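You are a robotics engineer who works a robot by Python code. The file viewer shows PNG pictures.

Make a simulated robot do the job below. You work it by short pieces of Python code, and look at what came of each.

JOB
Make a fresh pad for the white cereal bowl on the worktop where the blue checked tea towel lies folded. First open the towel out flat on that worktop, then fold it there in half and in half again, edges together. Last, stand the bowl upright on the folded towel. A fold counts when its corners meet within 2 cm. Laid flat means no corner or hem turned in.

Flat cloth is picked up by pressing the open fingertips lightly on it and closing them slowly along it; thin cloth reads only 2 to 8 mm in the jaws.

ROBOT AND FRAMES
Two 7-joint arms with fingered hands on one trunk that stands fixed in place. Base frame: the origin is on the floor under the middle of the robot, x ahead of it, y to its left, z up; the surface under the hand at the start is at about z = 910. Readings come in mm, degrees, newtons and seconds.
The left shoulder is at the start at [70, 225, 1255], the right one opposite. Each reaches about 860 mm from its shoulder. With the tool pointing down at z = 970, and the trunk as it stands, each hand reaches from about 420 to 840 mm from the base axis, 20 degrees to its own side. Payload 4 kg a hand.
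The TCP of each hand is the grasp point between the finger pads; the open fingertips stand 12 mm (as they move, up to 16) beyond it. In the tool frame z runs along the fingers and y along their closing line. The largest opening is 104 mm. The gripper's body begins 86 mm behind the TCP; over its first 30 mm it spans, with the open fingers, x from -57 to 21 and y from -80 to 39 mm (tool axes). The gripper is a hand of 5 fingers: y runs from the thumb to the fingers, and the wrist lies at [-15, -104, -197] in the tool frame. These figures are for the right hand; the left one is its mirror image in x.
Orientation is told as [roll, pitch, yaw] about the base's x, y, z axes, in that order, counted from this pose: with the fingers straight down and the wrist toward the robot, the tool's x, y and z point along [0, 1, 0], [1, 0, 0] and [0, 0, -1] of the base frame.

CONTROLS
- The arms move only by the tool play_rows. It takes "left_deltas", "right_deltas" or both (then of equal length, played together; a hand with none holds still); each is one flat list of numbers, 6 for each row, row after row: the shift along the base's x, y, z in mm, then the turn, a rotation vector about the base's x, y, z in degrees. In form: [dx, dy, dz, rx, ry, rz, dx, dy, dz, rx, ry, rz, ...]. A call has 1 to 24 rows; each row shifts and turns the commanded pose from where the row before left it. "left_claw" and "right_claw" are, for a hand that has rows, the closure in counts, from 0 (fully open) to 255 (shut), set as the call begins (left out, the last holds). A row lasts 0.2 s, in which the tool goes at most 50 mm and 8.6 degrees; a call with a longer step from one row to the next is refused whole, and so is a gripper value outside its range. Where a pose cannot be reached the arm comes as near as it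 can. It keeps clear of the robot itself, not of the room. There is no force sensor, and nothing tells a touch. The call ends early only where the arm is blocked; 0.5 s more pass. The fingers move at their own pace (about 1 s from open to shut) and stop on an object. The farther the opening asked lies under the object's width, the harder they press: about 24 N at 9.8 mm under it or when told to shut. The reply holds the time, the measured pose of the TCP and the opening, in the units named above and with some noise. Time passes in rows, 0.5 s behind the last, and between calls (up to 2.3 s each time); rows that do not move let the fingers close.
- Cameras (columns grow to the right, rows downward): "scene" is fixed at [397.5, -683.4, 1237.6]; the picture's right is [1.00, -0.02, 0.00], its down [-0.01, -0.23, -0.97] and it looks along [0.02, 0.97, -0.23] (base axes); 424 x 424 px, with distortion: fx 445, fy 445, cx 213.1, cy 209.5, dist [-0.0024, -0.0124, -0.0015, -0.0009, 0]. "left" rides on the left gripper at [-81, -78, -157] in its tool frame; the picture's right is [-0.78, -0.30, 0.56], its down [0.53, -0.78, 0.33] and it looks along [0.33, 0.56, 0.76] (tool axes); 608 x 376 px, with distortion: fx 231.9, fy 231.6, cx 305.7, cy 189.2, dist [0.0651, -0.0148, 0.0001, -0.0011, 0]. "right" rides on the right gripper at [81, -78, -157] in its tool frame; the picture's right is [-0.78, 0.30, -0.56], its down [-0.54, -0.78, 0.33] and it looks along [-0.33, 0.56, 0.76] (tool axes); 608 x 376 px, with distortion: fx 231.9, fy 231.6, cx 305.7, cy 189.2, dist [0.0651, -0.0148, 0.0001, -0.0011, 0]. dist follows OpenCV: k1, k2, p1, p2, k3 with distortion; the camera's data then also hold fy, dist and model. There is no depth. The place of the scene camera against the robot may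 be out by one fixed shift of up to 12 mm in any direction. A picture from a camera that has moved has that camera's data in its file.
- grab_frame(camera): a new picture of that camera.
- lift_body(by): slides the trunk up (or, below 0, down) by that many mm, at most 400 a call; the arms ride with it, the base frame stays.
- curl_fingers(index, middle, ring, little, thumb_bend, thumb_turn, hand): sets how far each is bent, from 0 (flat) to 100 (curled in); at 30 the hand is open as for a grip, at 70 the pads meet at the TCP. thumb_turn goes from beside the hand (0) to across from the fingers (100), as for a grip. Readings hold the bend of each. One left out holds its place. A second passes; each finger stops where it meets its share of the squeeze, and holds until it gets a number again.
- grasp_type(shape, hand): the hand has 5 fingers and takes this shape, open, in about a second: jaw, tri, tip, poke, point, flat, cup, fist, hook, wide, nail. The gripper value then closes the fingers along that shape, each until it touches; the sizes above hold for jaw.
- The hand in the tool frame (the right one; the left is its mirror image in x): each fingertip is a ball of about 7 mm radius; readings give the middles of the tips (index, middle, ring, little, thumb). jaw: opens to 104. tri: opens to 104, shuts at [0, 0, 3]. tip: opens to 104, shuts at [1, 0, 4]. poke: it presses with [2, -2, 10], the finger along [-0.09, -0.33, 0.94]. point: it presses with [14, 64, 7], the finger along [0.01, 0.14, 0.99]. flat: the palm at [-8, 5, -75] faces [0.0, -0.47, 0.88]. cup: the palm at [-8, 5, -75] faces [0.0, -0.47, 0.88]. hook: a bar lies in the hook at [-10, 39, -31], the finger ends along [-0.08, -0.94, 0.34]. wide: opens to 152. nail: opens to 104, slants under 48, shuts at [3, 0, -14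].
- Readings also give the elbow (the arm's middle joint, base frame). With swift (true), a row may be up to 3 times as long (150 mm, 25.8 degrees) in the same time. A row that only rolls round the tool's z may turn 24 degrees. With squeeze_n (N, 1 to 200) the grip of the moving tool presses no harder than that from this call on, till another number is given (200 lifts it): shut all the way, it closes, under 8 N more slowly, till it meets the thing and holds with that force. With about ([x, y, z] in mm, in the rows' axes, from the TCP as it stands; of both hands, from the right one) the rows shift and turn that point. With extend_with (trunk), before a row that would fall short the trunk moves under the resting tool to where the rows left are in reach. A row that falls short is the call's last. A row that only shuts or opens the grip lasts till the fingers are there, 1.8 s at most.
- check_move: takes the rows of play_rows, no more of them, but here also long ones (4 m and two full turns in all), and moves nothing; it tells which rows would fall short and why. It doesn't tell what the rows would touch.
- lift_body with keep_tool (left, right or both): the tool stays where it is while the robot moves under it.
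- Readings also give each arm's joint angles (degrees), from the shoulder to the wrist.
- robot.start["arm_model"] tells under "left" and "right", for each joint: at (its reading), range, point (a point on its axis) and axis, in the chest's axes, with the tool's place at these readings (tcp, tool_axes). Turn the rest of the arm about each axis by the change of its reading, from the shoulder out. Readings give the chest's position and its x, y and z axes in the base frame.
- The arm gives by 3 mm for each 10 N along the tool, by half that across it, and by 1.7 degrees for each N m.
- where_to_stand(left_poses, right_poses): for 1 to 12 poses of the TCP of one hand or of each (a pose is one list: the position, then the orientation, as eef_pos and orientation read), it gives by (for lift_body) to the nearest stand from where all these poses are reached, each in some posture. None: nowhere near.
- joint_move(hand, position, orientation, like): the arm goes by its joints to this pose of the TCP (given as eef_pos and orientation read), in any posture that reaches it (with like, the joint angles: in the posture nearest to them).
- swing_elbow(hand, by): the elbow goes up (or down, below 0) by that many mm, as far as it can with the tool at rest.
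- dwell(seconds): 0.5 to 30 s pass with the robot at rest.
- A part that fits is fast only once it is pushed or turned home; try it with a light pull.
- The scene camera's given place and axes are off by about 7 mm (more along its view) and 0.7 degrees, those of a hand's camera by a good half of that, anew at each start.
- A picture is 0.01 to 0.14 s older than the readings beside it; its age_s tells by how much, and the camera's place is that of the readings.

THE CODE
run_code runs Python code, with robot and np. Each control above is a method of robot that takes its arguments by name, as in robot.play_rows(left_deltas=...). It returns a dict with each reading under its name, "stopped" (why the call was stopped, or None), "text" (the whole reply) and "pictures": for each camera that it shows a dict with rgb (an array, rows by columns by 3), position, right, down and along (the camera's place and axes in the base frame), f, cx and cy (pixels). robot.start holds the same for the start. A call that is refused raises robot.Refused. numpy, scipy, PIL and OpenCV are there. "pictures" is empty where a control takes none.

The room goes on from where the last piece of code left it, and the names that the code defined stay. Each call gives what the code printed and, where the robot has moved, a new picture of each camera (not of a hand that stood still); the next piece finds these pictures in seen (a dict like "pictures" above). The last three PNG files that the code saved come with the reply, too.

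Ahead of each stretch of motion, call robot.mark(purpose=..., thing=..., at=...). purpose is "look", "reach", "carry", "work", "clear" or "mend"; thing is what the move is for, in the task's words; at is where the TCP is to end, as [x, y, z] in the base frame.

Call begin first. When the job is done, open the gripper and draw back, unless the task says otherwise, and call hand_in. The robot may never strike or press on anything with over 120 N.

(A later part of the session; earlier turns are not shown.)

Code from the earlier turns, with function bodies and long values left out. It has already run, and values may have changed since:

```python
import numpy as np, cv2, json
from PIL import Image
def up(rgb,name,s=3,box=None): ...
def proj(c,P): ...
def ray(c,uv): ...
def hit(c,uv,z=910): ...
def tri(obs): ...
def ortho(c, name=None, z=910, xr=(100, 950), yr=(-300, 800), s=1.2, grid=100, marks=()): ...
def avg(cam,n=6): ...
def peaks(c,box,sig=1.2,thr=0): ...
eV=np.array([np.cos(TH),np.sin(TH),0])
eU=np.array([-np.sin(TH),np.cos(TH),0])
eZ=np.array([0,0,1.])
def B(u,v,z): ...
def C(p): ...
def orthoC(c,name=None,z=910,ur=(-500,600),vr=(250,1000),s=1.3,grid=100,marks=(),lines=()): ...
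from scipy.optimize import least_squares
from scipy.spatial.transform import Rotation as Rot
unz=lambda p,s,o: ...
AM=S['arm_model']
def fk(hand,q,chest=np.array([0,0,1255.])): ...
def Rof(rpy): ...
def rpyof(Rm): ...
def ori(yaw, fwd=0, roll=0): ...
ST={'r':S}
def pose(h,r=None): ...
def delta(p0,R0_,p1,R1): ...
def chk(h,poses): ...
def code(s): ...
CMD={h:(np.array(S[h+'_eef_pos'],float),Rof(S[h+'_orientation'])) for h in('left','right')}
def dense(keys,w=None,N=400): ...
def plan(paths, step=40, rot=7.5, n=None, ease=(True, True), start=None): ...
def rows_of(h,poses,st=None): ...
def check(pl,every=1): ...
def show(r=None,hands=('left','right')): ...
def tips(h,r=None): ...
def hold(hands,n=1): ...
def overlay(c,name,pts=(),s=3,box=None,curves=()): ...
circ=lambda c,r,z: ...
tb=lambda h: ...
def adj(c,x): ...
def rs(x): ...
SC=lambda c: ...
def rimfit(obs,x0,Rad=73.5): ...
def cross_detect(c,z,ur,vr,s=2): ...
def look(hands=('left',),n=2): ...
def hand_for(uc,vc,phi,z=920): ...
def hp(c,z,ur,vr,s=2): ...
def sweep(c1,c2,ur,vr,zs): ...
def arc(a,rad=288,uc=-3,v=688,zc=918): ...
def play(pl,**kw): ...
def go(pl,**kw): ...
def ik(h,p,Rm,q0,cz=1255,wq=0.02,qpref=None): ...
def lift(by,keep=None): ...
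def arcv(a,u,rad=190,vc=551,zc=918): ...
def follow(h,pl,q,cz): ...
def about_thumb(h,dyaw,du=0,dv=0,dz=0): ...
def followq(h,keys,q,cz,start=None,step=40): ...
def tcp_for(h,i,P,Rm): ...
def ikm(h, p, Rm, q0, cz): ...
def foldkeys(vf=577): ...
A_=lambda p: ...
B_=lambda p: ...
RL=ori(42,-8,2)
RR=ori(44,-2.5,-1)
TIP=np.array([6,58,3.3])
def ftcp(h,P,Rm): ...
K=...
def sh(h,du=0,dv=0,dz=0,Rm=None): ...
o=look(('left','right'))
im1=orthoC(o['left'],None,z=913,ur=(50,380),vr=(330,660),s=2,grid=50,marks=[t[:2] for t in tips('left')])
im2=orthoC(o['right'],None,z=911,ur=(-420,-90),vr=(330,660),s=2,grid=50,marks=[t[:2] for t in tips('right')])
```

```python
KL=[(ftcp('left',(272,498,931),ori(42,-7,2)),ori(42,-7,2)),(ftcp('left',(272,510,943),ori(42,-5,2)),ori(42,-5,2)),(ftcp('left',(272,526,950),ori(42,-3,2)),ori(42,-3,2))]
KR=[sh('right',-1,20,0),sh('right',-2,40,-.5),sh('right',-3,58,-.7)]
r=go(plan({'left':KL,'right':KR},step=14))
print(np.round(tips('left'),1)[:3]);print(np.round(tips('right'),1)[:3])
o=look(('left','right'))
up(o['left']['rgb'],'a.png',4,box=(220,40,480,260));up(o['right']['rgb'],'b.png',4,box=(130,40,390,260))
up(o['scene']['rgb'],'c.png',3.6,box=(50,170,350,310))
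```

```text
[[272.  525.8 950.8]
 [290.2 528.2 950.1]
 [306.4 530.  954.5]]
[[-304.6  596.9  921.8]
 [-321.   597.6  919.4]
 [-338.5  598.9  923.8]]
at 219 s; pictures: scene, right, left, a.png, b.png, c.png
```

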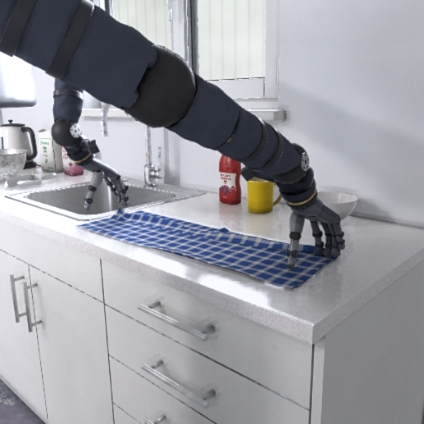

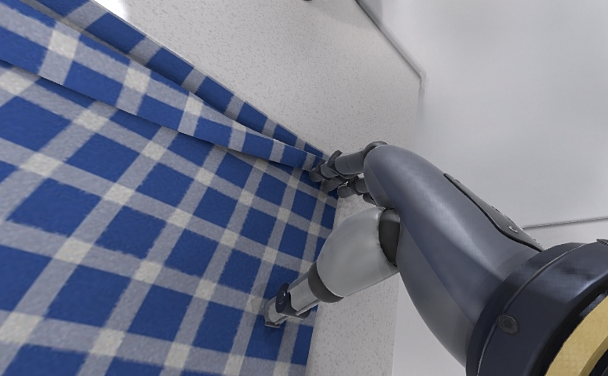

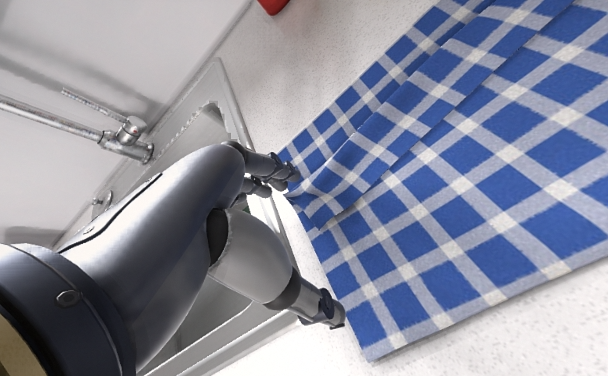

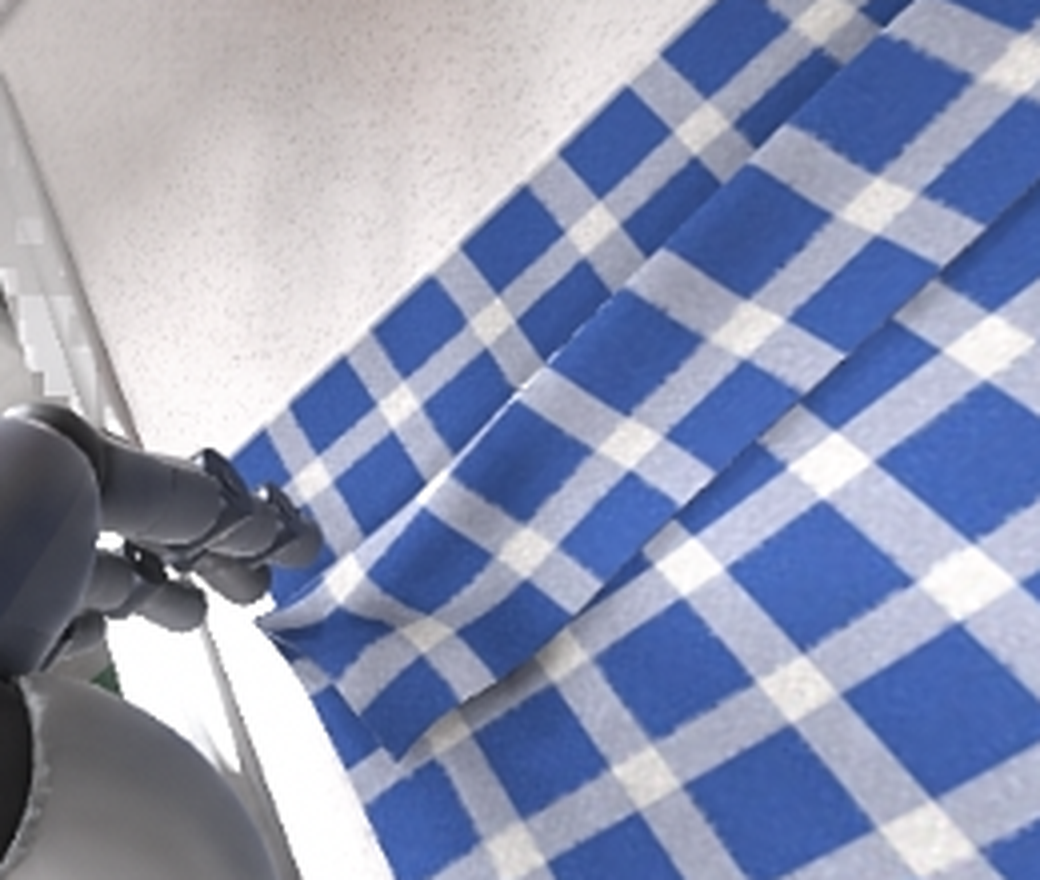

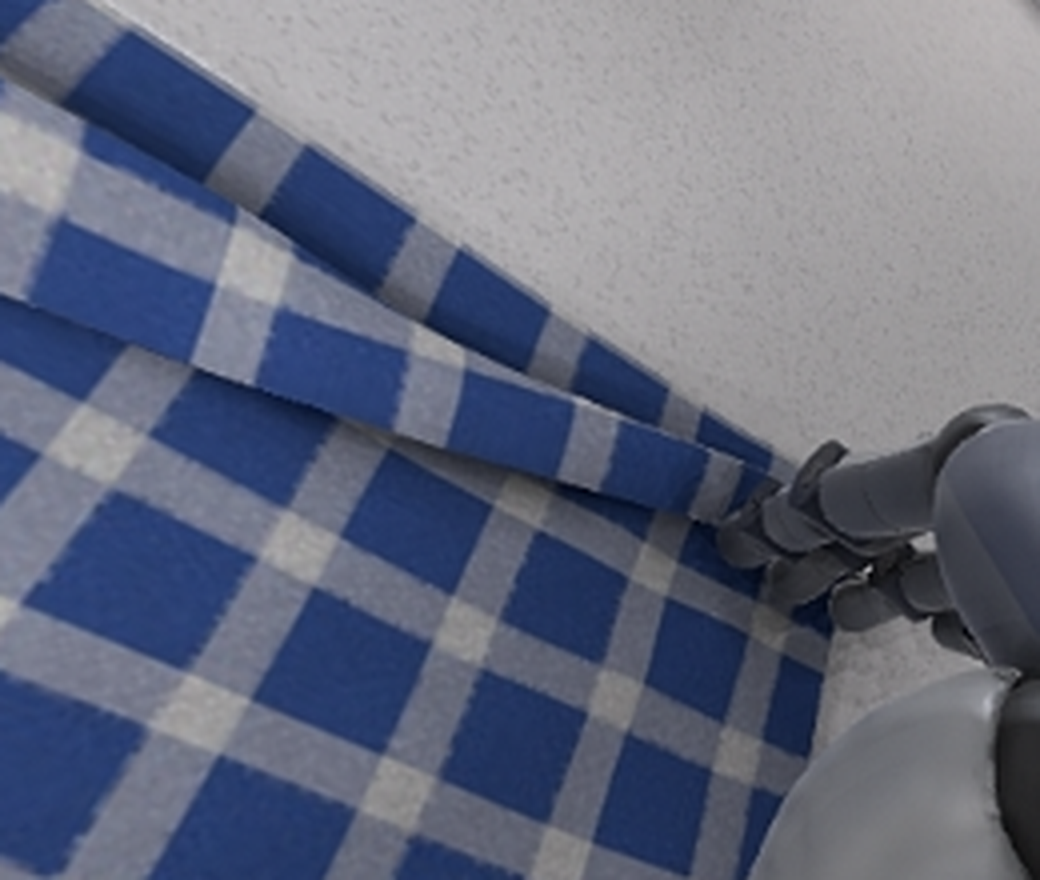

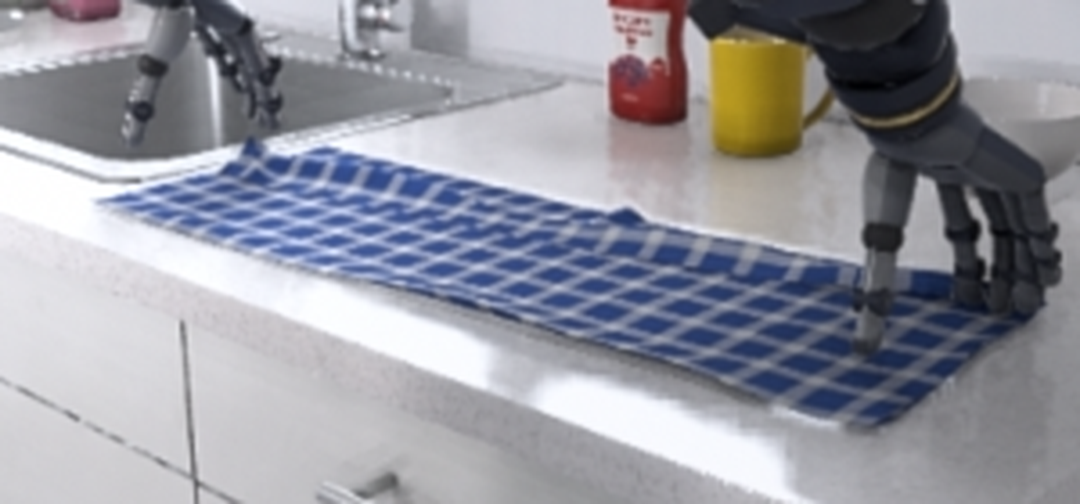

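```python
def about_tip(h,i,Rm,du=0,dv=0,dz=0):
    p,R1=CMD[h];t=np.array(ST['r'][h+'_fingertips'])[i];return (p+R1@t-Rm@t+du*eU+dv*eV+dz*eZ,Rm)
robot.mark(purpose='mend',thing='tea towel (pin it and lift the turned-back hem)',at=[float(x) for x in CMD['right'][0]])
k=about_tip('right',1,ori(44,2.3,-1),dv=1,dz=-.5)
r=play(plan({'right':[k]},n=2));show(hands=('right',));print(np.round(tips('right'),1))
r=robot.curl_fingers(index=17,middle=17,ring=17,little=25,hand='right');ST['r']=r
print(r['right_bend'],r['right_fingertips']);print(np.round(tips('right'),1))
o=look(('right',))
up(o['right']['rgb'],'a.png',5,box=(190,70,390,240));up(o['scene']['rgb'],'b.png',8,box=(240,205,370,300))
```

```text
t 220.1 stopped None chest [0.1, 1.4, 1408.4]
right uvz [-310.4  539.9  922.1] rpy [-1.1, -1.8, 43.8] err(uvz) [ 0.5 -0.8  3.2] open 96.6 bend [31.0, 30.0, 30.0, 31.0, 33.0, 98.0] 
   q [59.0, -12.1, -94.2, 35.0, -123.3, 29.4, -162.9] elbow uvz [-338.  144. 1243.]
[[-305.7  598.   922.2]
 [-322.   598.8  920. ]
 [-339.5  599.7  924.5]
 [-354.1  595.3  943.7]
 [-310.8  479.9  919.5]]
[18.0, 17.0, 17.0, 29.0, 11.0, 98.0] [[8.6, 75.0, -4.9], [-11.3, 81.2, -0.7], [-29.6, 76.2, -6.6], [-44.0, 57.3, -20.6], [-1.6, -60.1, 0.7]]
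[[-302.9  614.8  927.8]
 [-323.   620.7  924.1]
 [-341.1  615.2  930.1]
 [-354.9  595.6  943.7]
 [-310.6  479.7  918.3]]
at 222 s; pictures: scene, right, a.png, b.png
```

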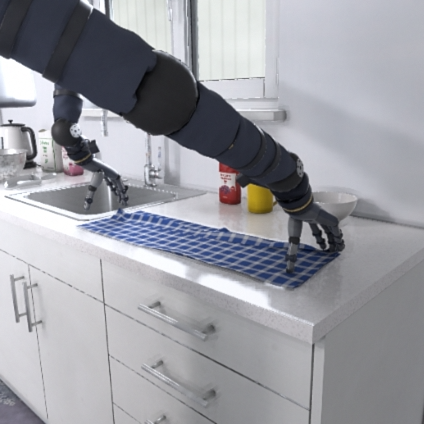

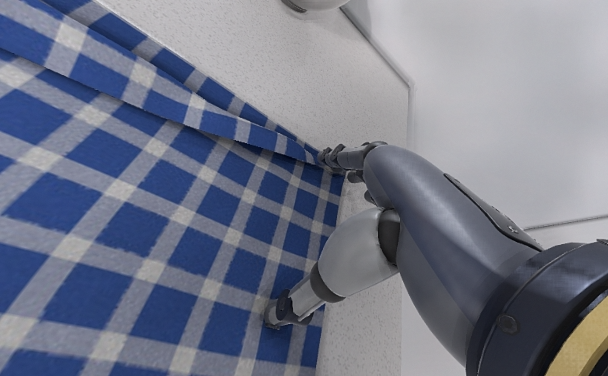

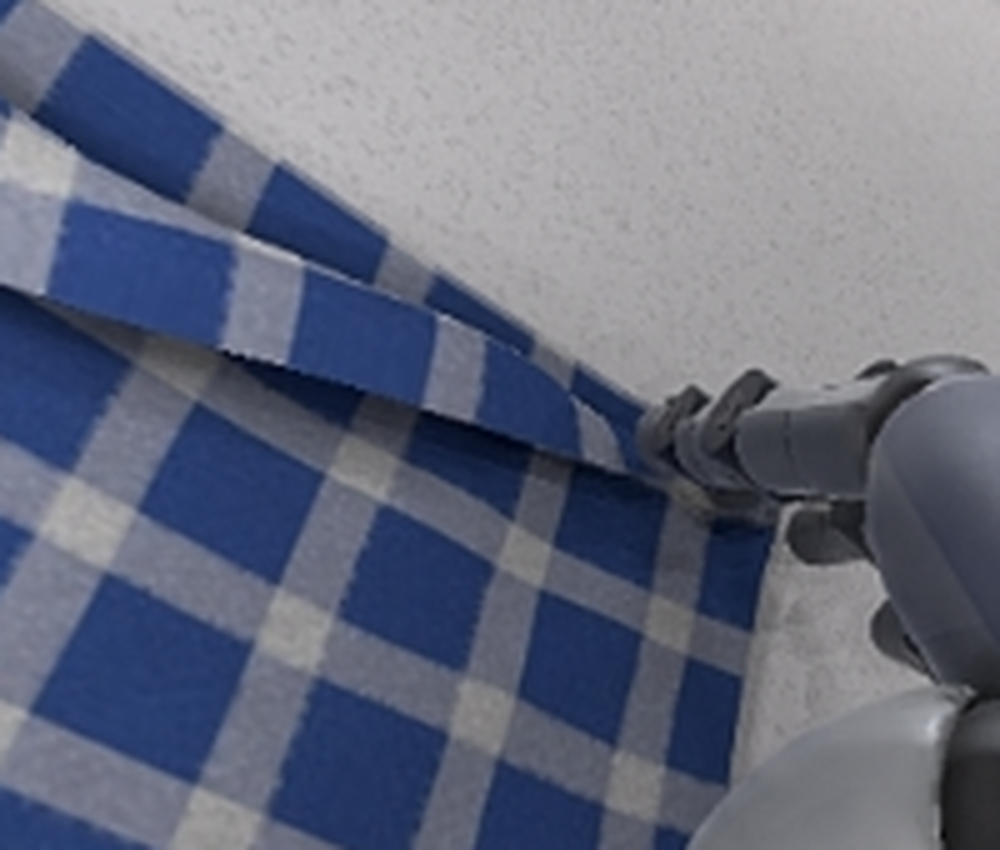

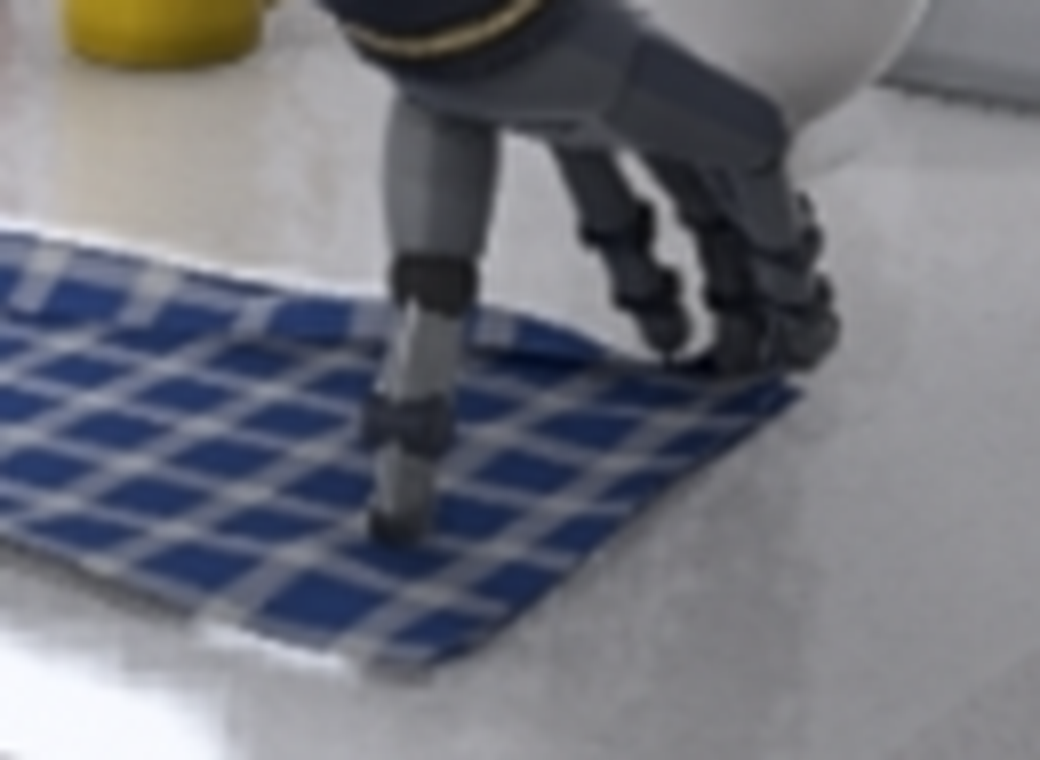

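```python
r=robot.curl_fingers(index=4,middle=4,ring=4,little=15,hand='right');ST['r']=r
print(r['right_bend'],r['right_fingertips']);print(np.round(tips('right'),1))
oB=look(('right',))
r=go(plan({'right':[sh('right',0,-52,0)]},step=14));show(hands=('right',));print(np.round(tips('right'),1))
o=look(('right','left'))
up(o['right']['rgb'],'a.png',5,box=(170,70,390,240));up(o['scene']['rgb'],'b.png',5,box=(150,205,370,310))
im1=orthoC(o['left'],None,z=913,ur=(50,380),vr=(330,660),s=2,grid=50);im2=orthoC(o['right'],None,z=911,ur=(-420,-90),vr=(330,660),s=2,grid=50)
Image.fromarray(np.hstack([im1,im2])).save('c.png')
```

```text
[4.0, 4.0, 4.0, 16.0, 32.0, 100.0] [[11.1, 91.3, -18.0], [-11.4, 101.2, -14.4], [-32.2, 94.2, -20.0], [-47.4, 66.7, -25.5], [-0.4, -59.6, 1.6]]
[[-300.2  631.1  941.5]
 [-322.9  640.6  938.6]
 [-343.5  633.1  944.2]
 [-358.1  605.1  949.1]
 [-309.1  480.6  917.6]]
t 227.1 stopped None chest [-0.2, -0.5, 1408.1]
right uvz [-311.4  488.   921.5] rpy [-1.0, -1.8, 44.0] err(uvz) [-0.4 -0.7  2.6] open 138.0 bend [4.0, 4.0, 4.0, 16.0, 32.0, 100.0] 
   q [58.6, 0.6, -96.0, 58.0, -138.2, 34.4, -145.2] elbow uvz [-396.  100. 1233.]
[[-301.6  579.3  944. ]
 [-324.3  588.5  939.3]
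 [-344.9  581.   945. ]
 [-359.5  553.1  949.9]
 [-309.4  429.4  918.5]]
at 228 s; pictures: scene, right, a.png, b.png, c.png
```

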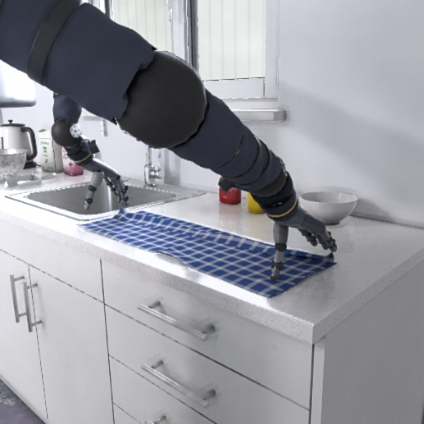

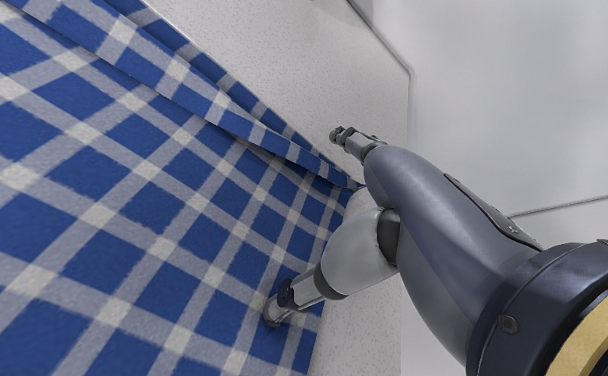

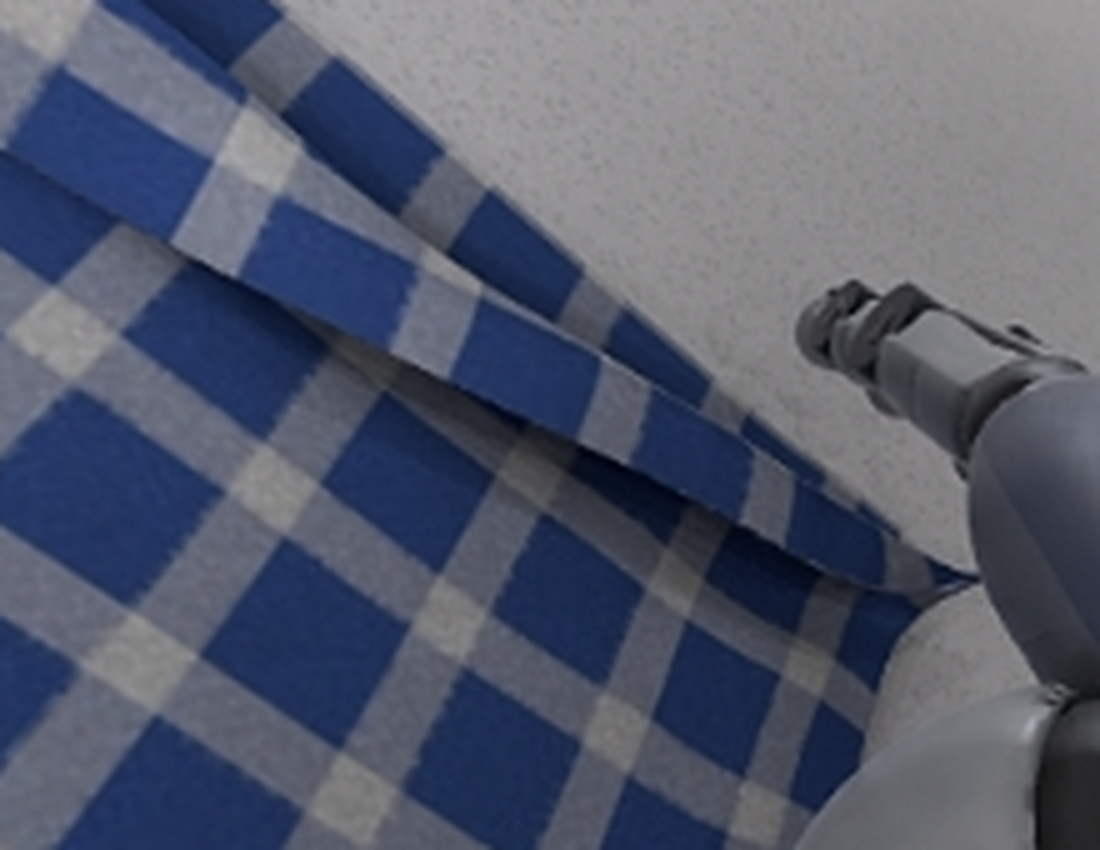

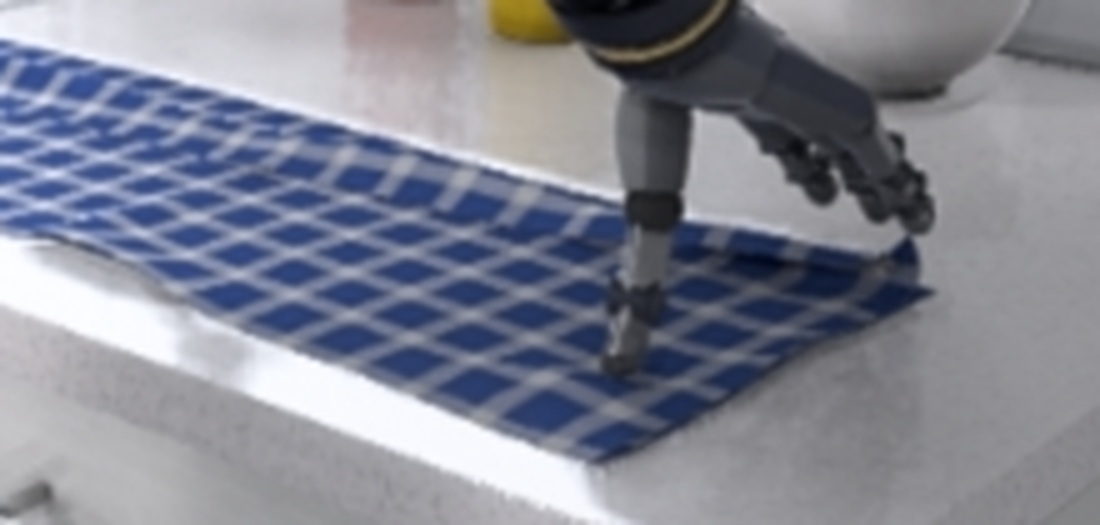

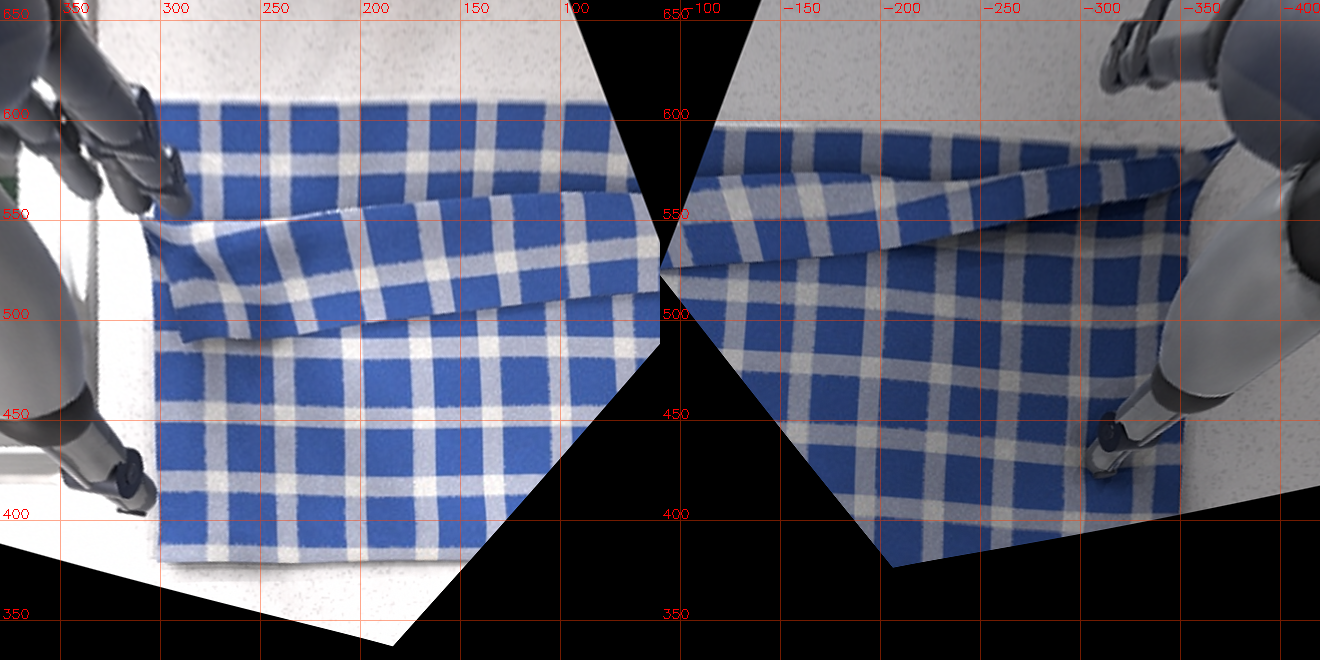

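```python
ql=np.array(ST['r']['left_joint angles']);print(ql)
IT=np.array([-11.5,94,-21.])
def itcp(P,Rm): return B(*P)-Rm@IT
for yaw,fw,ro in [(-45,-8,10),(-30,-8,10),(-20,-8,10),(-30,-15,15),(-45,-15,20)]:
    Rm=ori(yaw,fw,ro)
    ks=[(B(330,500,985),ori(15,-5,8)),(itcp((335,535,935),Rm),Rm),(itcp((280,535,921),Rm),Rm),(itcp((260,560,960),Rm),Rm),(itcp((240,590,923),Rm),Rm),(itcp((0,590,923),Rm),Rm),(itcp((-200,590,923),ori(-45,fw,ro)),ori(-45,fw,ro))]
    Q,e,m=followq('left',ks,ql,1408,step=50)
    print((yaw,fw,ro),round(e,1),round(m,1),len(Q));print(np.round(Q[[3,7,10,13,len(Q)-5,-1]]).astype(int))
```

```text
[ -5.4 102.6 -87.9 120.7 -35.  -50.3 163.1]
(-45, -8, 10) 77.5 0.0 24
[[  -8  109  -90  110  -68  -41  169]
 [ -47  104  -66   89  -90  -56  172]
 [ -66   97  -47   71 -111  -59  172]
 [ -66  108  -45   80 -109  -56  172]
 [ -66  108   -2   97 -110  -11  172]
 [ -66  143    0  103  -58  -14  155]]
(-30, -8, 10) 77.5 0.0 22
[[  -8  109  -90  110  -68  -41  169]
 [ -54  101  -61   86  -90  -57  172]
 [ -66  100  -42   82 -102  -51  172]
 [ -66  106  -31   86  -97  -39  172]
 [ -66  104    0  103  -43  -11  115]
 [ -66  143    0  103  -58  -14  155]]
(-20, -8, 10) 77.5 0.0 21
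[[ -8 109 -90 110 -67 -41 169]
 [-58  98 -58  84 -90 -56 172]
 [-55 107 -53  92 -90 -49 172]
 [-59 106 -29  96 -82 -29 164]
 [-66 103   0 108 -22 -19 101]
 [-66 143   0 103 -58 -14 155]]
(-30, -15, 15) 65.0 0.0 22
[[  -8  109  -90  110  -67  -40  168]
 [ -38  103  -73   89  -91  -50  172]
 [ -36  101  -66   91  -95  -39  160]
 [ -32  102  -51   92 -100  -20  166]
 [ -66  109    0  108   -7  -20   82]
 [ -66  147    1  104  -24  -13  124]]
(-45, -15, 20) 3.6 0.0 24
[[  -8  109  -90  111  -67  -41  168]
 [ -13  104  -91   91  -95  -45  170]
 [ -15   98  -90   78 -110  -49  165]
 [ -11  105  -81   90 -114  -35  162]
 [ -27   82  -18  104 -136   22  172]
 [  13   49  -33   97 -144   56  162]]
at 228 s; pictures: none, as the robot has not moved
```

```python
seeds=[[30,70,-100,90,-60,-50,120],[60,60,-120,80,-30,-40,80],[40,57,-65,59,39,-76,104],[20,60,-90,70,-110,-50,150],[60,70,-130,90,20,30,30]]
for yaw,fw,ro in [(-45,-8,10),(-30,-8,10),(-30,-14,16)]:
    Rm=ori(yaw,fw,ro);p=itcp((335,535,935),Rm);print((yaw,fw,ro),np.round(C(p)))
    sols=[]
    for s in seeds:
        q,e,m=ikm('left',p,Rm,s,1408)
        if e<1 and not any(np.abs(q-x).max()<12 for x in sols):
            sols.append(q)
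            ks=[(itcp((280,535,921),Rm),Rm),(itcp((260,560,960),Rm),Rm),(itcp((240,590,923),Rm),Rm),(itcp((0,590,923),Rm),Rm),(itcp((-200,590,923),ori(-45,fw,ro)),ori(-45,fw,ro))]
            Q,e2,m2=followq('left',ks,q,1408,start={'left':(p,Rm)},step=50)
            J=fk('left',q,np.array([0,0,1408]))[2]
            print('  ',np.round(q).astype(int),'m',round(m),'elbow',np.round(C(J[3])),'path err',round(e2,1),'m',round(m2),np.round(Q[-6]).astype(int),np.round(Q[-1]).astype(int))
```

```text
(-45, -8, 10) [431. 548. 929.]
   [  21   90 -123   59   46   58    6] m 24 elbow [ 346.  439. 1389.] path err 0.1 m 1 [ 41  88 -96  91 -32  13  79] [  59   62  -99   88 -113   23  171]
   [   2   90 -104   59   46   58    6] m 43 elbow [ 346.  439. 1389.] path err 0.1 m 8 [ 24  88 -79  91 -35  13  82] [  45   62  -80   88 -114   29  164]
(-30, -8, 10) [431. 522. 929.]
   [   9   93 -113   70   61   53    4] m 34 elbow [ 349.  436. 1407.] path err 0.2 m 37 [ 27  90 -86 100  19  -4  40] [ 54  63 -93  88  67 -25 -11]
(-30, -14, 16) [431. 520. 940.]
   [ -24   98  -84   82 -103  -47  167] m 5 elbow [ 333.  450. 1431.] path err 66.5 m 0 [-66 114 -11 107 -36 -24 115] [-66 147   1 104 -26 -14 125]
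   [ -11   98  -94   82 -105  -45  168] m 4 elbow [ 340.  444. 1434.] path err 66.5 m 0 [-64 111 -10 107 -31 -22 107] [-66 147   1 104 -26 -14 125]
   [  90  127 -142   82  -33   27   57] m 5 elbow [ 435.  266. 1391.] path err 0.1 m 2 [  43   90 -100  107   18  -19   39] [  60   61 -100   94   47  -33    8]
   [  25  100 -123   82   65   39   -9] m 24 elbow [ 361.  421. 1440.] path err 66.5 m 0 [-60 104  -7 107 164  19 -95] [-66 147   1 104 154  14 -55]
at 228 s; pictures: none, as the robot has not moved
```

```python
Rm=ori(-33,-8,10)
pE=itcp((345,533,975),Rm)
qE,e,m=ikm('left',pE,Rm,[20,88,-120,68,55,53,6],1408);print(np.round(qE),e,m,np.round(C(pE)))
p0=B(300,490,1000);R0_=ori(30,-6,6)
Q,e,m=followq('left',[(p0,R0_)],ql,1408);q0=Q[-1];print(np.round(q0),m)
pts=np.array([[-11.5,94,-21],[0,-60,2],[11,59,4],[-81,-78,-157],[15,-104,-197]])
for f in np.linspace(0,1,9):
    q=q0+(qE-q0)*f;t,Rt,J=fk('left',q,np.array([0,0,1408]))
    print(round(f,2),np.round(C(t)).astype(int),np.round(C(t+pts@Rt.T)).astype(int).tolist())
pl=plan({'left':[(p0,R0_),(pE,Rm),(itcp((280,535,921),Rm),Rm),(itcp((240,590,923),Rm),Rm),(itcp((-200,590,923),Rm),Rm)]},step=45)
print(check(pl)[:700])
```

```text
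[  18.   99. -120.   72.   52.   54.    7.] 0.0005231558837691117 27.33871094520005 [442. 525. 969.]
[ -6. 113. -87. 121. -43. -40. 162.] 10.35883446039307
0.0 [ 300  490 1000] [[263, 579, 1010], [315, 432, 1004], [297, 549, 991], [221, 406, 1155], [315, 408, 1207]]
0.12 [369 465 981] [[325, 550, 967], [386, 410, 998], [364, 521, 961], [263, 400, 1129], [342, 419, 1198]]
0.25 [417 436 972] [[370, 513, 937], [436, 387, 1002], [411, 487, 941], [300, 390, 1119], [370, 430, 1190]]
0.38 [446 412 968] [[392, 478, 920], [469, 371, 1005], [435, 456, 929], [332, 382, 1121], [397, 439, 1184]]
0.5 [458 400 964] [[395, 454, 915], [488, 367, 1004], [440, 438, 921], [360, 378, 1129], [422, 448, 1179]]
0.62 [459 405 960] [[383, 449, 918], [498, 376, 996], [431, 439, 919], [387, 378, 1137], [447, 457, 1177]]
0.75 [454 428 956] [[367, 463, 930], [501, 403, 984], [415, 460, 923], [415, 382, 1140], [470, 467, 1175]]
0.88 [447 469 957] [[353, 493, 949], [501, 449, 974], [400, 498, 935], [445, 391, 1134], [492, 477, 1176]]
1.0 [442 525 969] [[345, 533, 975], [500, 512, 976], [388, 550, 959], [473, 408, 1119], [511, 489, 1178]]
left hand would fall short: row 10, 11, 12, 13 (row 10: joint 2, 3 at its end (1 is at the shoulder); short by 39.0 mm and 0.0 degrees; another posture of the arm reaches the last pose; with extend_with the robot looks for a place from which the rows are in reach)
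left fingertips at the last pose, as now bent (base frame): [[531.0, 305.0, 905.0], [541.0, 319.0, 907.0], [551.0, 331.0, 914.0], [557.0, 341.0, 935.0], [434.0, 371.0, 924.0]]
at 230 s; pictures: scene
```

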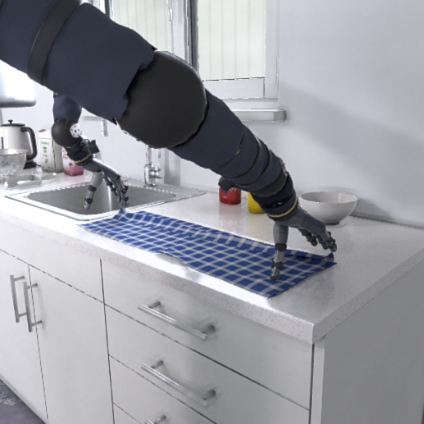

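```python
def ike(h,p,Rm,q0,cz,ez):
    rg=np.array(AM[h]['range']);q0=np.clip(np.array(q0,float),rg[:,0]+.01,rg[:,1]-.01)
    def f(q):
        t,Rt,J=fk(h,q,np.array([0,0,cz]))
        return np.r_[t-p,np.degrees(Rot.from_matrix(Rt@Rm.T).as_rotvec())*4,(q-q0)*.003,.2*(J[3][2]-ez)]
    o=least_squares(f,q0,bounds=(rg[:,0],rg[:,1]),max_nfev=60);return o.x,np.linalg.norm(o.fun[:6]),np.min(np.minimum(o.x-rg[:,0],rg[:,1]-o.x))
for yaw in (-33,-10):
  Rm=ori(yaw,-8,10);p=itcp((335,533,940),Rm)
  for nm,s in (('same',[20,70,-120,70,-120,-60,170]),('flip',[20,70,-120,70,60,60,0])):
    q=s
    for ez in (1380,1340,1300,1250,1200):
        q,e,m=ike('left',p,Rm,q,1408,ez);J=fk('left',q,np.array([0,0,1408]))[2]
        print(yaw,nm,ez,np.round(q).astype(int),round(e,1),round(m),np.round(C(J[3])))
```

```text
-33 same 1380 [ -66   97  -49   75 -105  -59  172] 16.3 0 [ 323.  460. 1406.]
-33 same 1340 [ -66   96  -49   74 -105  -59  172] 16.4 0 [ 324.  460. 1405.]
-33 same 1300 [ -66   96  -49   74 -105  -59  172] 16.5 0 [ 326.  458. 1404.]
-33 same 1250 [ -66   96  -48   74 -106  -59  172] 16.8 0 [ 327.  457. 1404.]
-33 same 1200 [ -66   95  -48   74 -106  -59  172] 17.2 0 [ 328.  456. 1403.]
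-33 flip 1380 [-66  95 -46  69  67  59   1] 0.7 0 [ 331.  453. 1400.]
-33 flip 1340 [-66  94 -46  68  66  59   2] 2.0 0 [ 333.  452. 1399.]
-33 flip 1300 [-66  94 -45  68  65  59   2] 3.4 0 [ 335.  450. 1398.]
-33 flip 1250 [-66  93 -44  67  64  59   3] 5.2 0 [ 337.  448. 1396.]
-33 flip 1200 [-66  92 -44  66  63  59   3] 7.1 0 [ 340.  445. 1395.]
-10 same 1380 [-66  99 -52  88 -84 -58 172] 11.0 0 [ 316.  466. 1411.]
-10 same 1340 [-66  98 -52  88 -84 -58 172] 11.1 0 [ 317.  466. 1410.]
-10 same 1300 [-66  98 -52  87 -84 -58 172] 11.3 0 [ 318.  465. 1410.]
-10 same 1250 [-66  98 -52  87 -84 -58 172] 11.7 0 [ 320.  464. 1409.]
-10 same 1200 [-66  97 -52  87 -84 -58 172] 12.3 0 [ 321.  462. 1408.]
-10 flip 1380 [-66  98 -52  85  92  58  -2] 0.8 0 [ 318.  465. 1410.]
-10 flip 1340 [-66  98 -52  85  92  58  -2] 1.9 0 [ 319.  464. 1409.]
-10 flip 1300 [-66  98 -52  84  92  58  -2] 3.0 0 [ 320.  463. 1409.]
-10 flip 1250 [-66  97 -52  84  91  58  -2] 4.3 0 [ 322.  462. 1408.]
-10 flip 1200 [-66  97 -51  84  91  58  -2] 5.7 0 [ 323.  461. 1407.]
at 230 s; pictures: none, as the robot has not moved
```

```python
rng=np.random.default_rng(0)
def sols(h,p,Rm,cz,n=40,lo=None,hi=None):
    rg=np.array(AM[h]['range']);out=[]
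    lo=rg[:,0] if lo is None else np.array(lo);hi=rg[:,1] if hi is None else np.array(hi)
    for i in range(n):
        s=rng.uniform(lo,hi);q,e,m=ik(h,p,Rm,s,cz=cz,wq=0.01)
        if e<1: out.append((q,m,C(fk(h,q,np.array([0,0,cz]))[2][3])))
    return out
Rm=ori(-33,-8,10);p=itcp((335,533,940),Rm)
S=sols('left',p,Rm,1408,50,lo=[-40,20,-147,50,-164,-100,-170],hi=[120,90,0,90,164,100,170])
S.sort(key=lambda s:(s[0][5]>0,s[2][2]))
for q,m,e in S: print(np.round(q).astype(int),round(m),np.round(e))
```

```text
[ -15   26   91   69   45 -103 -120] 12 [ 279.  272. 1132.]
[ 126  144 -123   69   98  -68 -109] 3 [ 398.  214. 1247.]
[ 124  143 -125   69  101  -66 -109] 4 [ 403.  216. 1256.]
[ -56   38   54   69  102  -66 -109] 10 [ 405.  217. 1259.]
[ 121  141 -128   69  106  -63 -110] 6 [ 410.  220. 1270.]
[ -61   40   51   69  109  -61 -111] 5 [ 414.  223. 1279.]
[ 119  139 -130   69  110  -61 -111] 8 [ 414.  224. 1281.]
[ 115  137 -133   69  116  -57 -113] 10 [ 420.  231. 1297.]
[ 106  130 -140   69  134  -49 -120] 7 [ 429.  257. 1338.]
[  97  123 -147   69  155  -43 -131] 0 [ 427.  292. 1372.]
[  50   97 -147   69 -132  -50 -172] 0 [ 365.  418. 1414.]
[  50   97 -147   69 -132  -50 -172] 0 [ 365.  418. 1414.]
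[  50   97 -147   69 -132  -50 -172] 0 [ 365.  418. 1414.]
[  50   97 -147   69 -132  -50 -172] 0 [ 365.  418. 1414.]
[  50   97 -147   69 -132  -50 -172] 0 [ 365.  418. 1414.]
[  50   97 -147   69 -132  -50 -172] 0 [ 365.  418. 1414.]
[  50   97 -147   69 -132  -50 -172] 0 [ 365.  417. 1414.]
[  50   97 -147   69 -132  -50 -172] 0 [ 365.  417. 1414.]
[  50   97 -147   69 -132  -50 -172] 0 [ 365.  417. 1414.]
[  50   97 -147   69 -132  -50 -172] 0 [ 365.  417. 1414.]
[ 124  143 -125   69  -79   66   71] 4 [ 403.  216. 1256.]
[ 50  57 147  69 115  91   2] 0 [ 226.  493. 1288.]
[  99  125 -145   69  -31   44   52] 2 [ 429.  282. 1364.]
[  97  123 -147   69  -25   43   49] 0 [ 427.  292. 1372.]
[-35  93 -73  69  62  56   2] 31 [ 340.  446. 1405.]
[-32  93 -76  69  62  56   3] 34 [ 340.  445. 1406.]
[-30  93 -78  69  62  56   3] 36 [ 341.  444. 1406.]
[-23  93 -84  69  61  56   3] 43 [ 342.  443. 1407.]
[-22  93 -85  69  61  56   3] 44 [ 342.  443. 1407.]
[-13  93 -94  69  60  55   3] 53 [ 344.  441. 1407.]
[-11  93 -95  69  60  55   3] 52 [ 345.  441. 1408.]
[  10   94 -114   69   57   54    4] 33 [ 349.  436. 1409.]
[  16   94 -119   69   57   53    5] 28 [ 351.  434. 1410.]
[  31   95 -132   69   54   52    6] 15 [ 355.  429. 1411.]
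[  32   95 -133   69   54   52    6] 14 [ 356.  429. 1411.]
[  33   95 -134   69   54   52    6] 13 [ 356.  428. 1412.]
[  41   96 -140   69   52   51    7] 7 [ 360.  424. 1413.]
[  50   97 -147   69   48   50    8] 0 [ 365.  417. 1414.]
[  50   97 -147   69   48   50    8] 0 [ 365.  417. 1414.]
[  50   97 -147   69   48   50    8] 0 [ 365.  417. 1414.]
[  50   97 -147   69   48   50    8] 0 [ 365.  417. 1414.]
[  50   97 -147   69   48   50    8] 0 [ 365.  417. 1414.]
[  50   97 -147   69   48   50    8] 0 [ 365.  417. 1414.]
[  50   97 -147   69   48   50    8] 0 [ 365.  417. 1414.]
at 230 s; pictures: none, as the robot has not moved
```

```python
FD=np.array([-.1,.87,.48])
res=[]
for yaw in (-40,-25,-10,5):
  for fw in (-8,-15,-22):
    for ro in (10,20,30):
        Rm=ori(yaw,fw,ro);d=Rm@FD;dc=C(d)
        az=np.degrees(np.arctan2(dc[1],-dc[0]));el=np.degrees(np.arcsin(-dc[2]))
        ks=[(B(330,500,985),ori((42+yaw)/2,(fw-3)/2,ro/2)),(itcp((335,525,930),Rm),Rm),(itcp((282,537,921),Rm),Rm),(itcp((262,550,960),Rm),Rm),(itcp((250,595,925),Rm),Rm)]
        Q,e,m=followq('left',ks,ql,1408,step=60)
        res.append((round(m),round(e),(yaw,fw,ro),round(az),round(el),np.round(Q[-1]).astype(int).tolist()))
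for x in sorted(res,key=lambda x:(x[1]>1,x[3])): 
    if x[1]<8: print(x)
```

```text
(0, 0, (-40, -8, 20), 13, 36, [-30, 95, -61, 75, -119, -41, 172])
(5, 0, (-40, -15, 20), 16, 43, [-11, 99, -76, 83, -115, -29, 167])
(12, 0, (-40, -8, 30), 20, 35, [-8, 94, -84, 80, -102, -44, 150])
(11, 0, (-40, -22, 20), 20, 49, [-11, 102, -73, 91, -103, -19, 156])
(12, 0, (-40, -15, 30), 25, 40, [-9, 98, -82, 88, -90, -36, 139])
(6, 0, (-25, -8, 20), 28, 36, [-7, 97, -84, 86, -97, -36, 161])
(13, 0, (-40, -22, 30), 30, 46, [-9, 101, -79, 96, -73, -30, 122])
(10, 0, (-25, -15, 20), 31, 43, [-7, 100, -81, 93, -87, -26, 151])
(12, 0, (-25, -8, 30), 35, 35, [-8, 96, -86, 91, -78, -43, 138])
(11, 0, (-25, -22, 20), 35, 49, [-9, 103, -76, 98, -66, -18, 131])
(13, 0, (-25, -15, 30), 40, 40, [-9, 99, -82, 98, -64, -37, 125])
(9, 0, (-10, -8, 20), 43, 36, [-6, 98, -85, 96, -71, -35, 147])
(13, 0, (-25, -22, 30), 45, 46, [-12, 102, -76, 104, -46, -33, 109])
(11, 0, (-10, -15, 20), 46, 43, [-8, 101, -80, 101, -56, -28, 134])
(12, 0, (-10, -8, 30), 50, 35, [-8, 96, -85, 101, -55, -45, 126])
(11, 0, (-10, -22, 20), 50, 49, [-16, 104, -69, 105, -34, -23, 116])
(0, 0, (5, -8, 10), 50, 37, [20, 99, -106, 99, -67, -27, 157])
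(0, 0, (5, -15, 10), 52, 44, [2, 102, -86, 102, -54, -19, 147])
(1, 0, (5, -22, 10), 53, 51, [-20, 106, -65, 103, -38, -14, 138])
(13, 0, (-10, -15, 30), 55, 40, [-9, 99, -79, 106, -40, -41, 114])
(10, 0, (5, -8, 20), 58, 36, [-6, 98, -84, 105, -45, -39, 134])
(14, 0, (-10, -22, 30), 60, 46, [-14, 102, -71, 110, -23, -39, 100])
(11, 0, (5, -15, 20), 61, 43, [-10, 101, -76, 108, -30, -33, 122])
(13, 0, (5, -8, 30), 65, 35, [-7, 96, -82, 109, -33, -50, 118])
(11, 0, (5, -22, 20), 65, 49, [-21, 105, -63, 110, -11, -29, 109])
(14, 0, (5, -15, 30), 70, 40, [-10, 98, -75, 112, -19, -47, 107])
(14, 0, (5, -22, 30), 75, 46, [-15, 100, -65, 114, -3, -46, 95])
(0, 7, (-10, -15, 10), 37, 44, [-8, 101, -79, 94, -91, -20, 172])
(0, 4, (-10, -22, 10), 38, 51, [3, 103, -83, 97, -80, -6, 160])
at 230 s; pictures: none, as the robot has not moved
```

```python
oC=look(('left',))
RW=ori(-40,-8,30)
robot.mark(purpose='mend',thing='tea towel (index into the turned-back hem from the side)',at=[float(x) for x in itcp((330,526,930),RW)])
r=robot.curl_fingers(index=0,middle=100,ring=100,little=100,thumb_bend=12,hand='left');ST['r']=r
print(r['left_bend'],r['left_fingertips'])
IT=np.array(r['left_fingertips'])[0]
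print('heights rel. index',np.round((np.array(r['left_fingertips'])-IT)@RW.T,0)[:,2])
ks=[(B(335,492,980),ori(5,-6,15)),(itcp((338,522,950),RW),RW),(itcp((330,526,930),RW),RW)]
r=go(plan({'left':ks},step=35));show(hands=('left',));print(np.round(tips('left'),1))
o=look(('left',))
up(oC['left']['rgb'],'a.png',6,box=(260,140,420,270));up(o['left']['rgb'],'b.png',2);up(o['scene']['rgb'],'c.png',7,box=(50,160,190,260))
```

```text
[11.0, 68.0, 65.0, 63.0, 7.0, 97.0] [[-11.4, 85.0, -13.1], [9.5, 16.2, -1.9], [28.0, 14.6, -1.1], [44.4, 16.0, -9.1], [1.2, -73.4, -5.7]]
heights rel. index [ 0.  9. 18. 33. 19.]
t 238.0 stopped None chest [-0.2, -0.4, 1408.1]
left uvz [418.7 530.6 934.4] rpy [30.1, 6.9, -36.0] err(uvz) [ 2.2  1.7 -0.3] open 160.0 bend [0.0, 100.0, 99.0, 91.0, 13.0, 97.0] 
   q [-13.9, 92.1, -96.4, 78.3, -96.4, -61.5, 146.7] elbow uvz [ 347.  440. 1401.]
[[ 315.5  521.2  941.3]
 [ 416.2  509.4  989.2]
 [ 421.3  520.5 1000.6]
 [ 431.1  532.5  996.6]
 [ 489.8  517.5  948.7]]
at 239 s; pictures: scene, left, a.png, b.png, c.png
```

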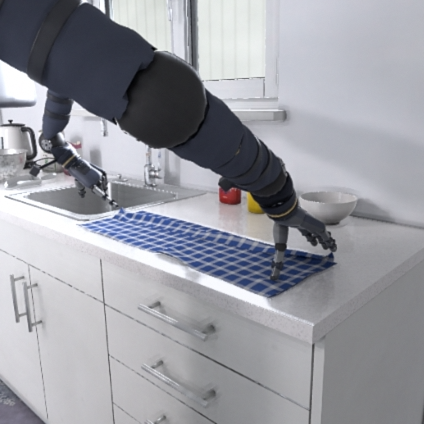

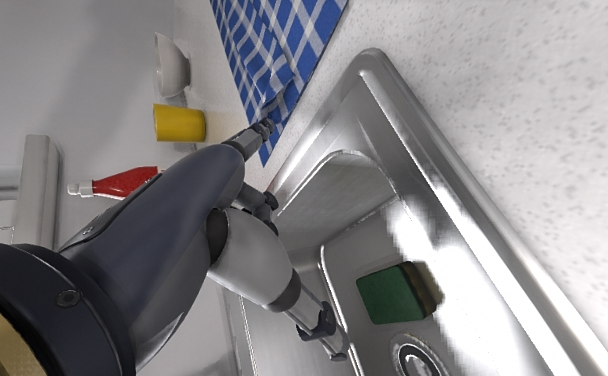

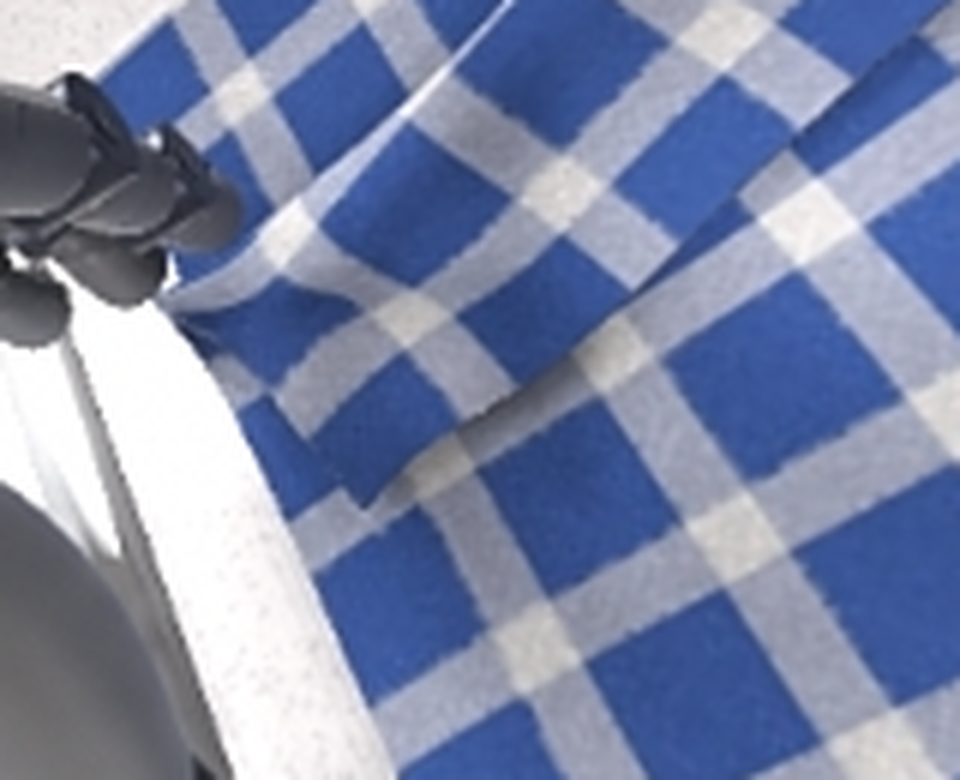

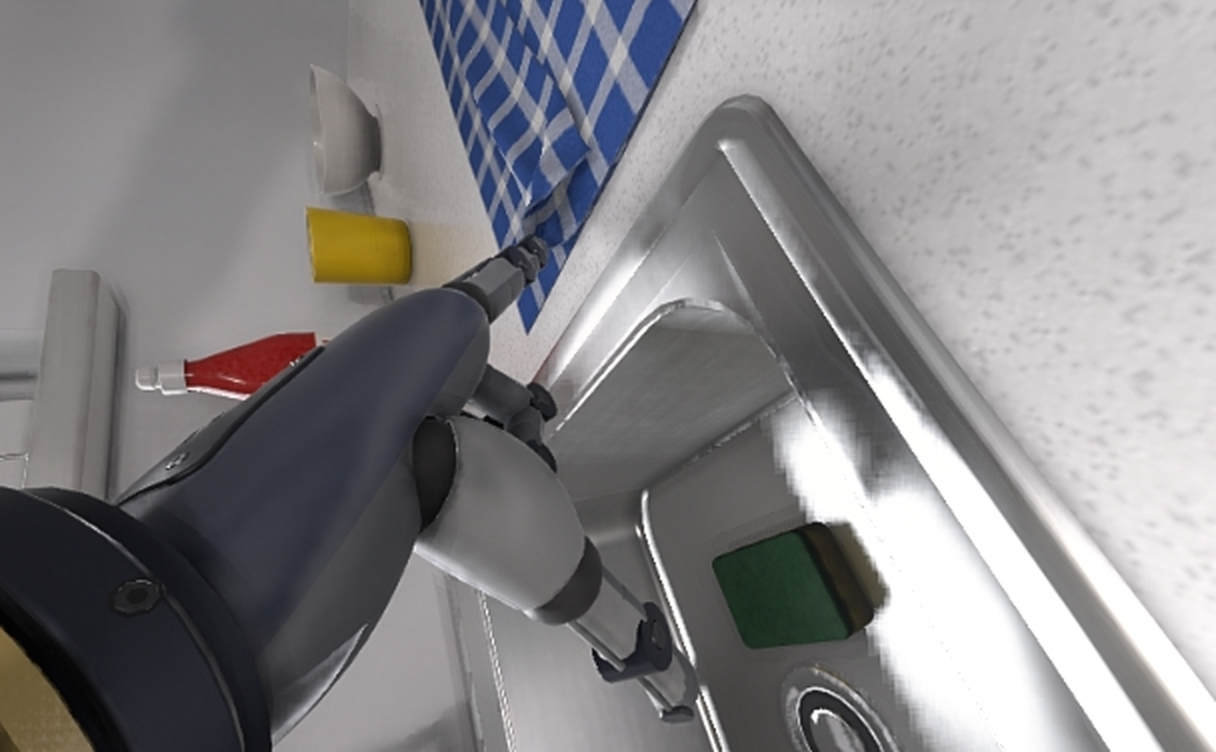

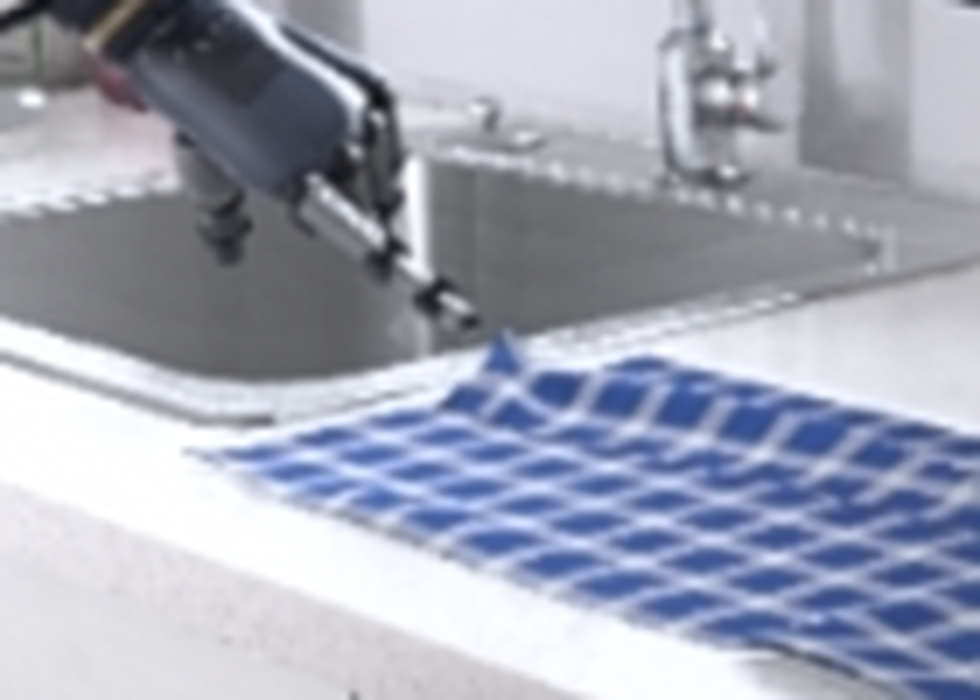

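```python
IT=np.array(ST['r']['left_fingertips'])[0];print(IT)
c=avg('left',5);o['left']=c
up(c['rgb'],'a.png',11,box=(235,45,325,135))
```

```text
[-12.5  99.  -29.1]
at 241 s; pictures: a.png
```

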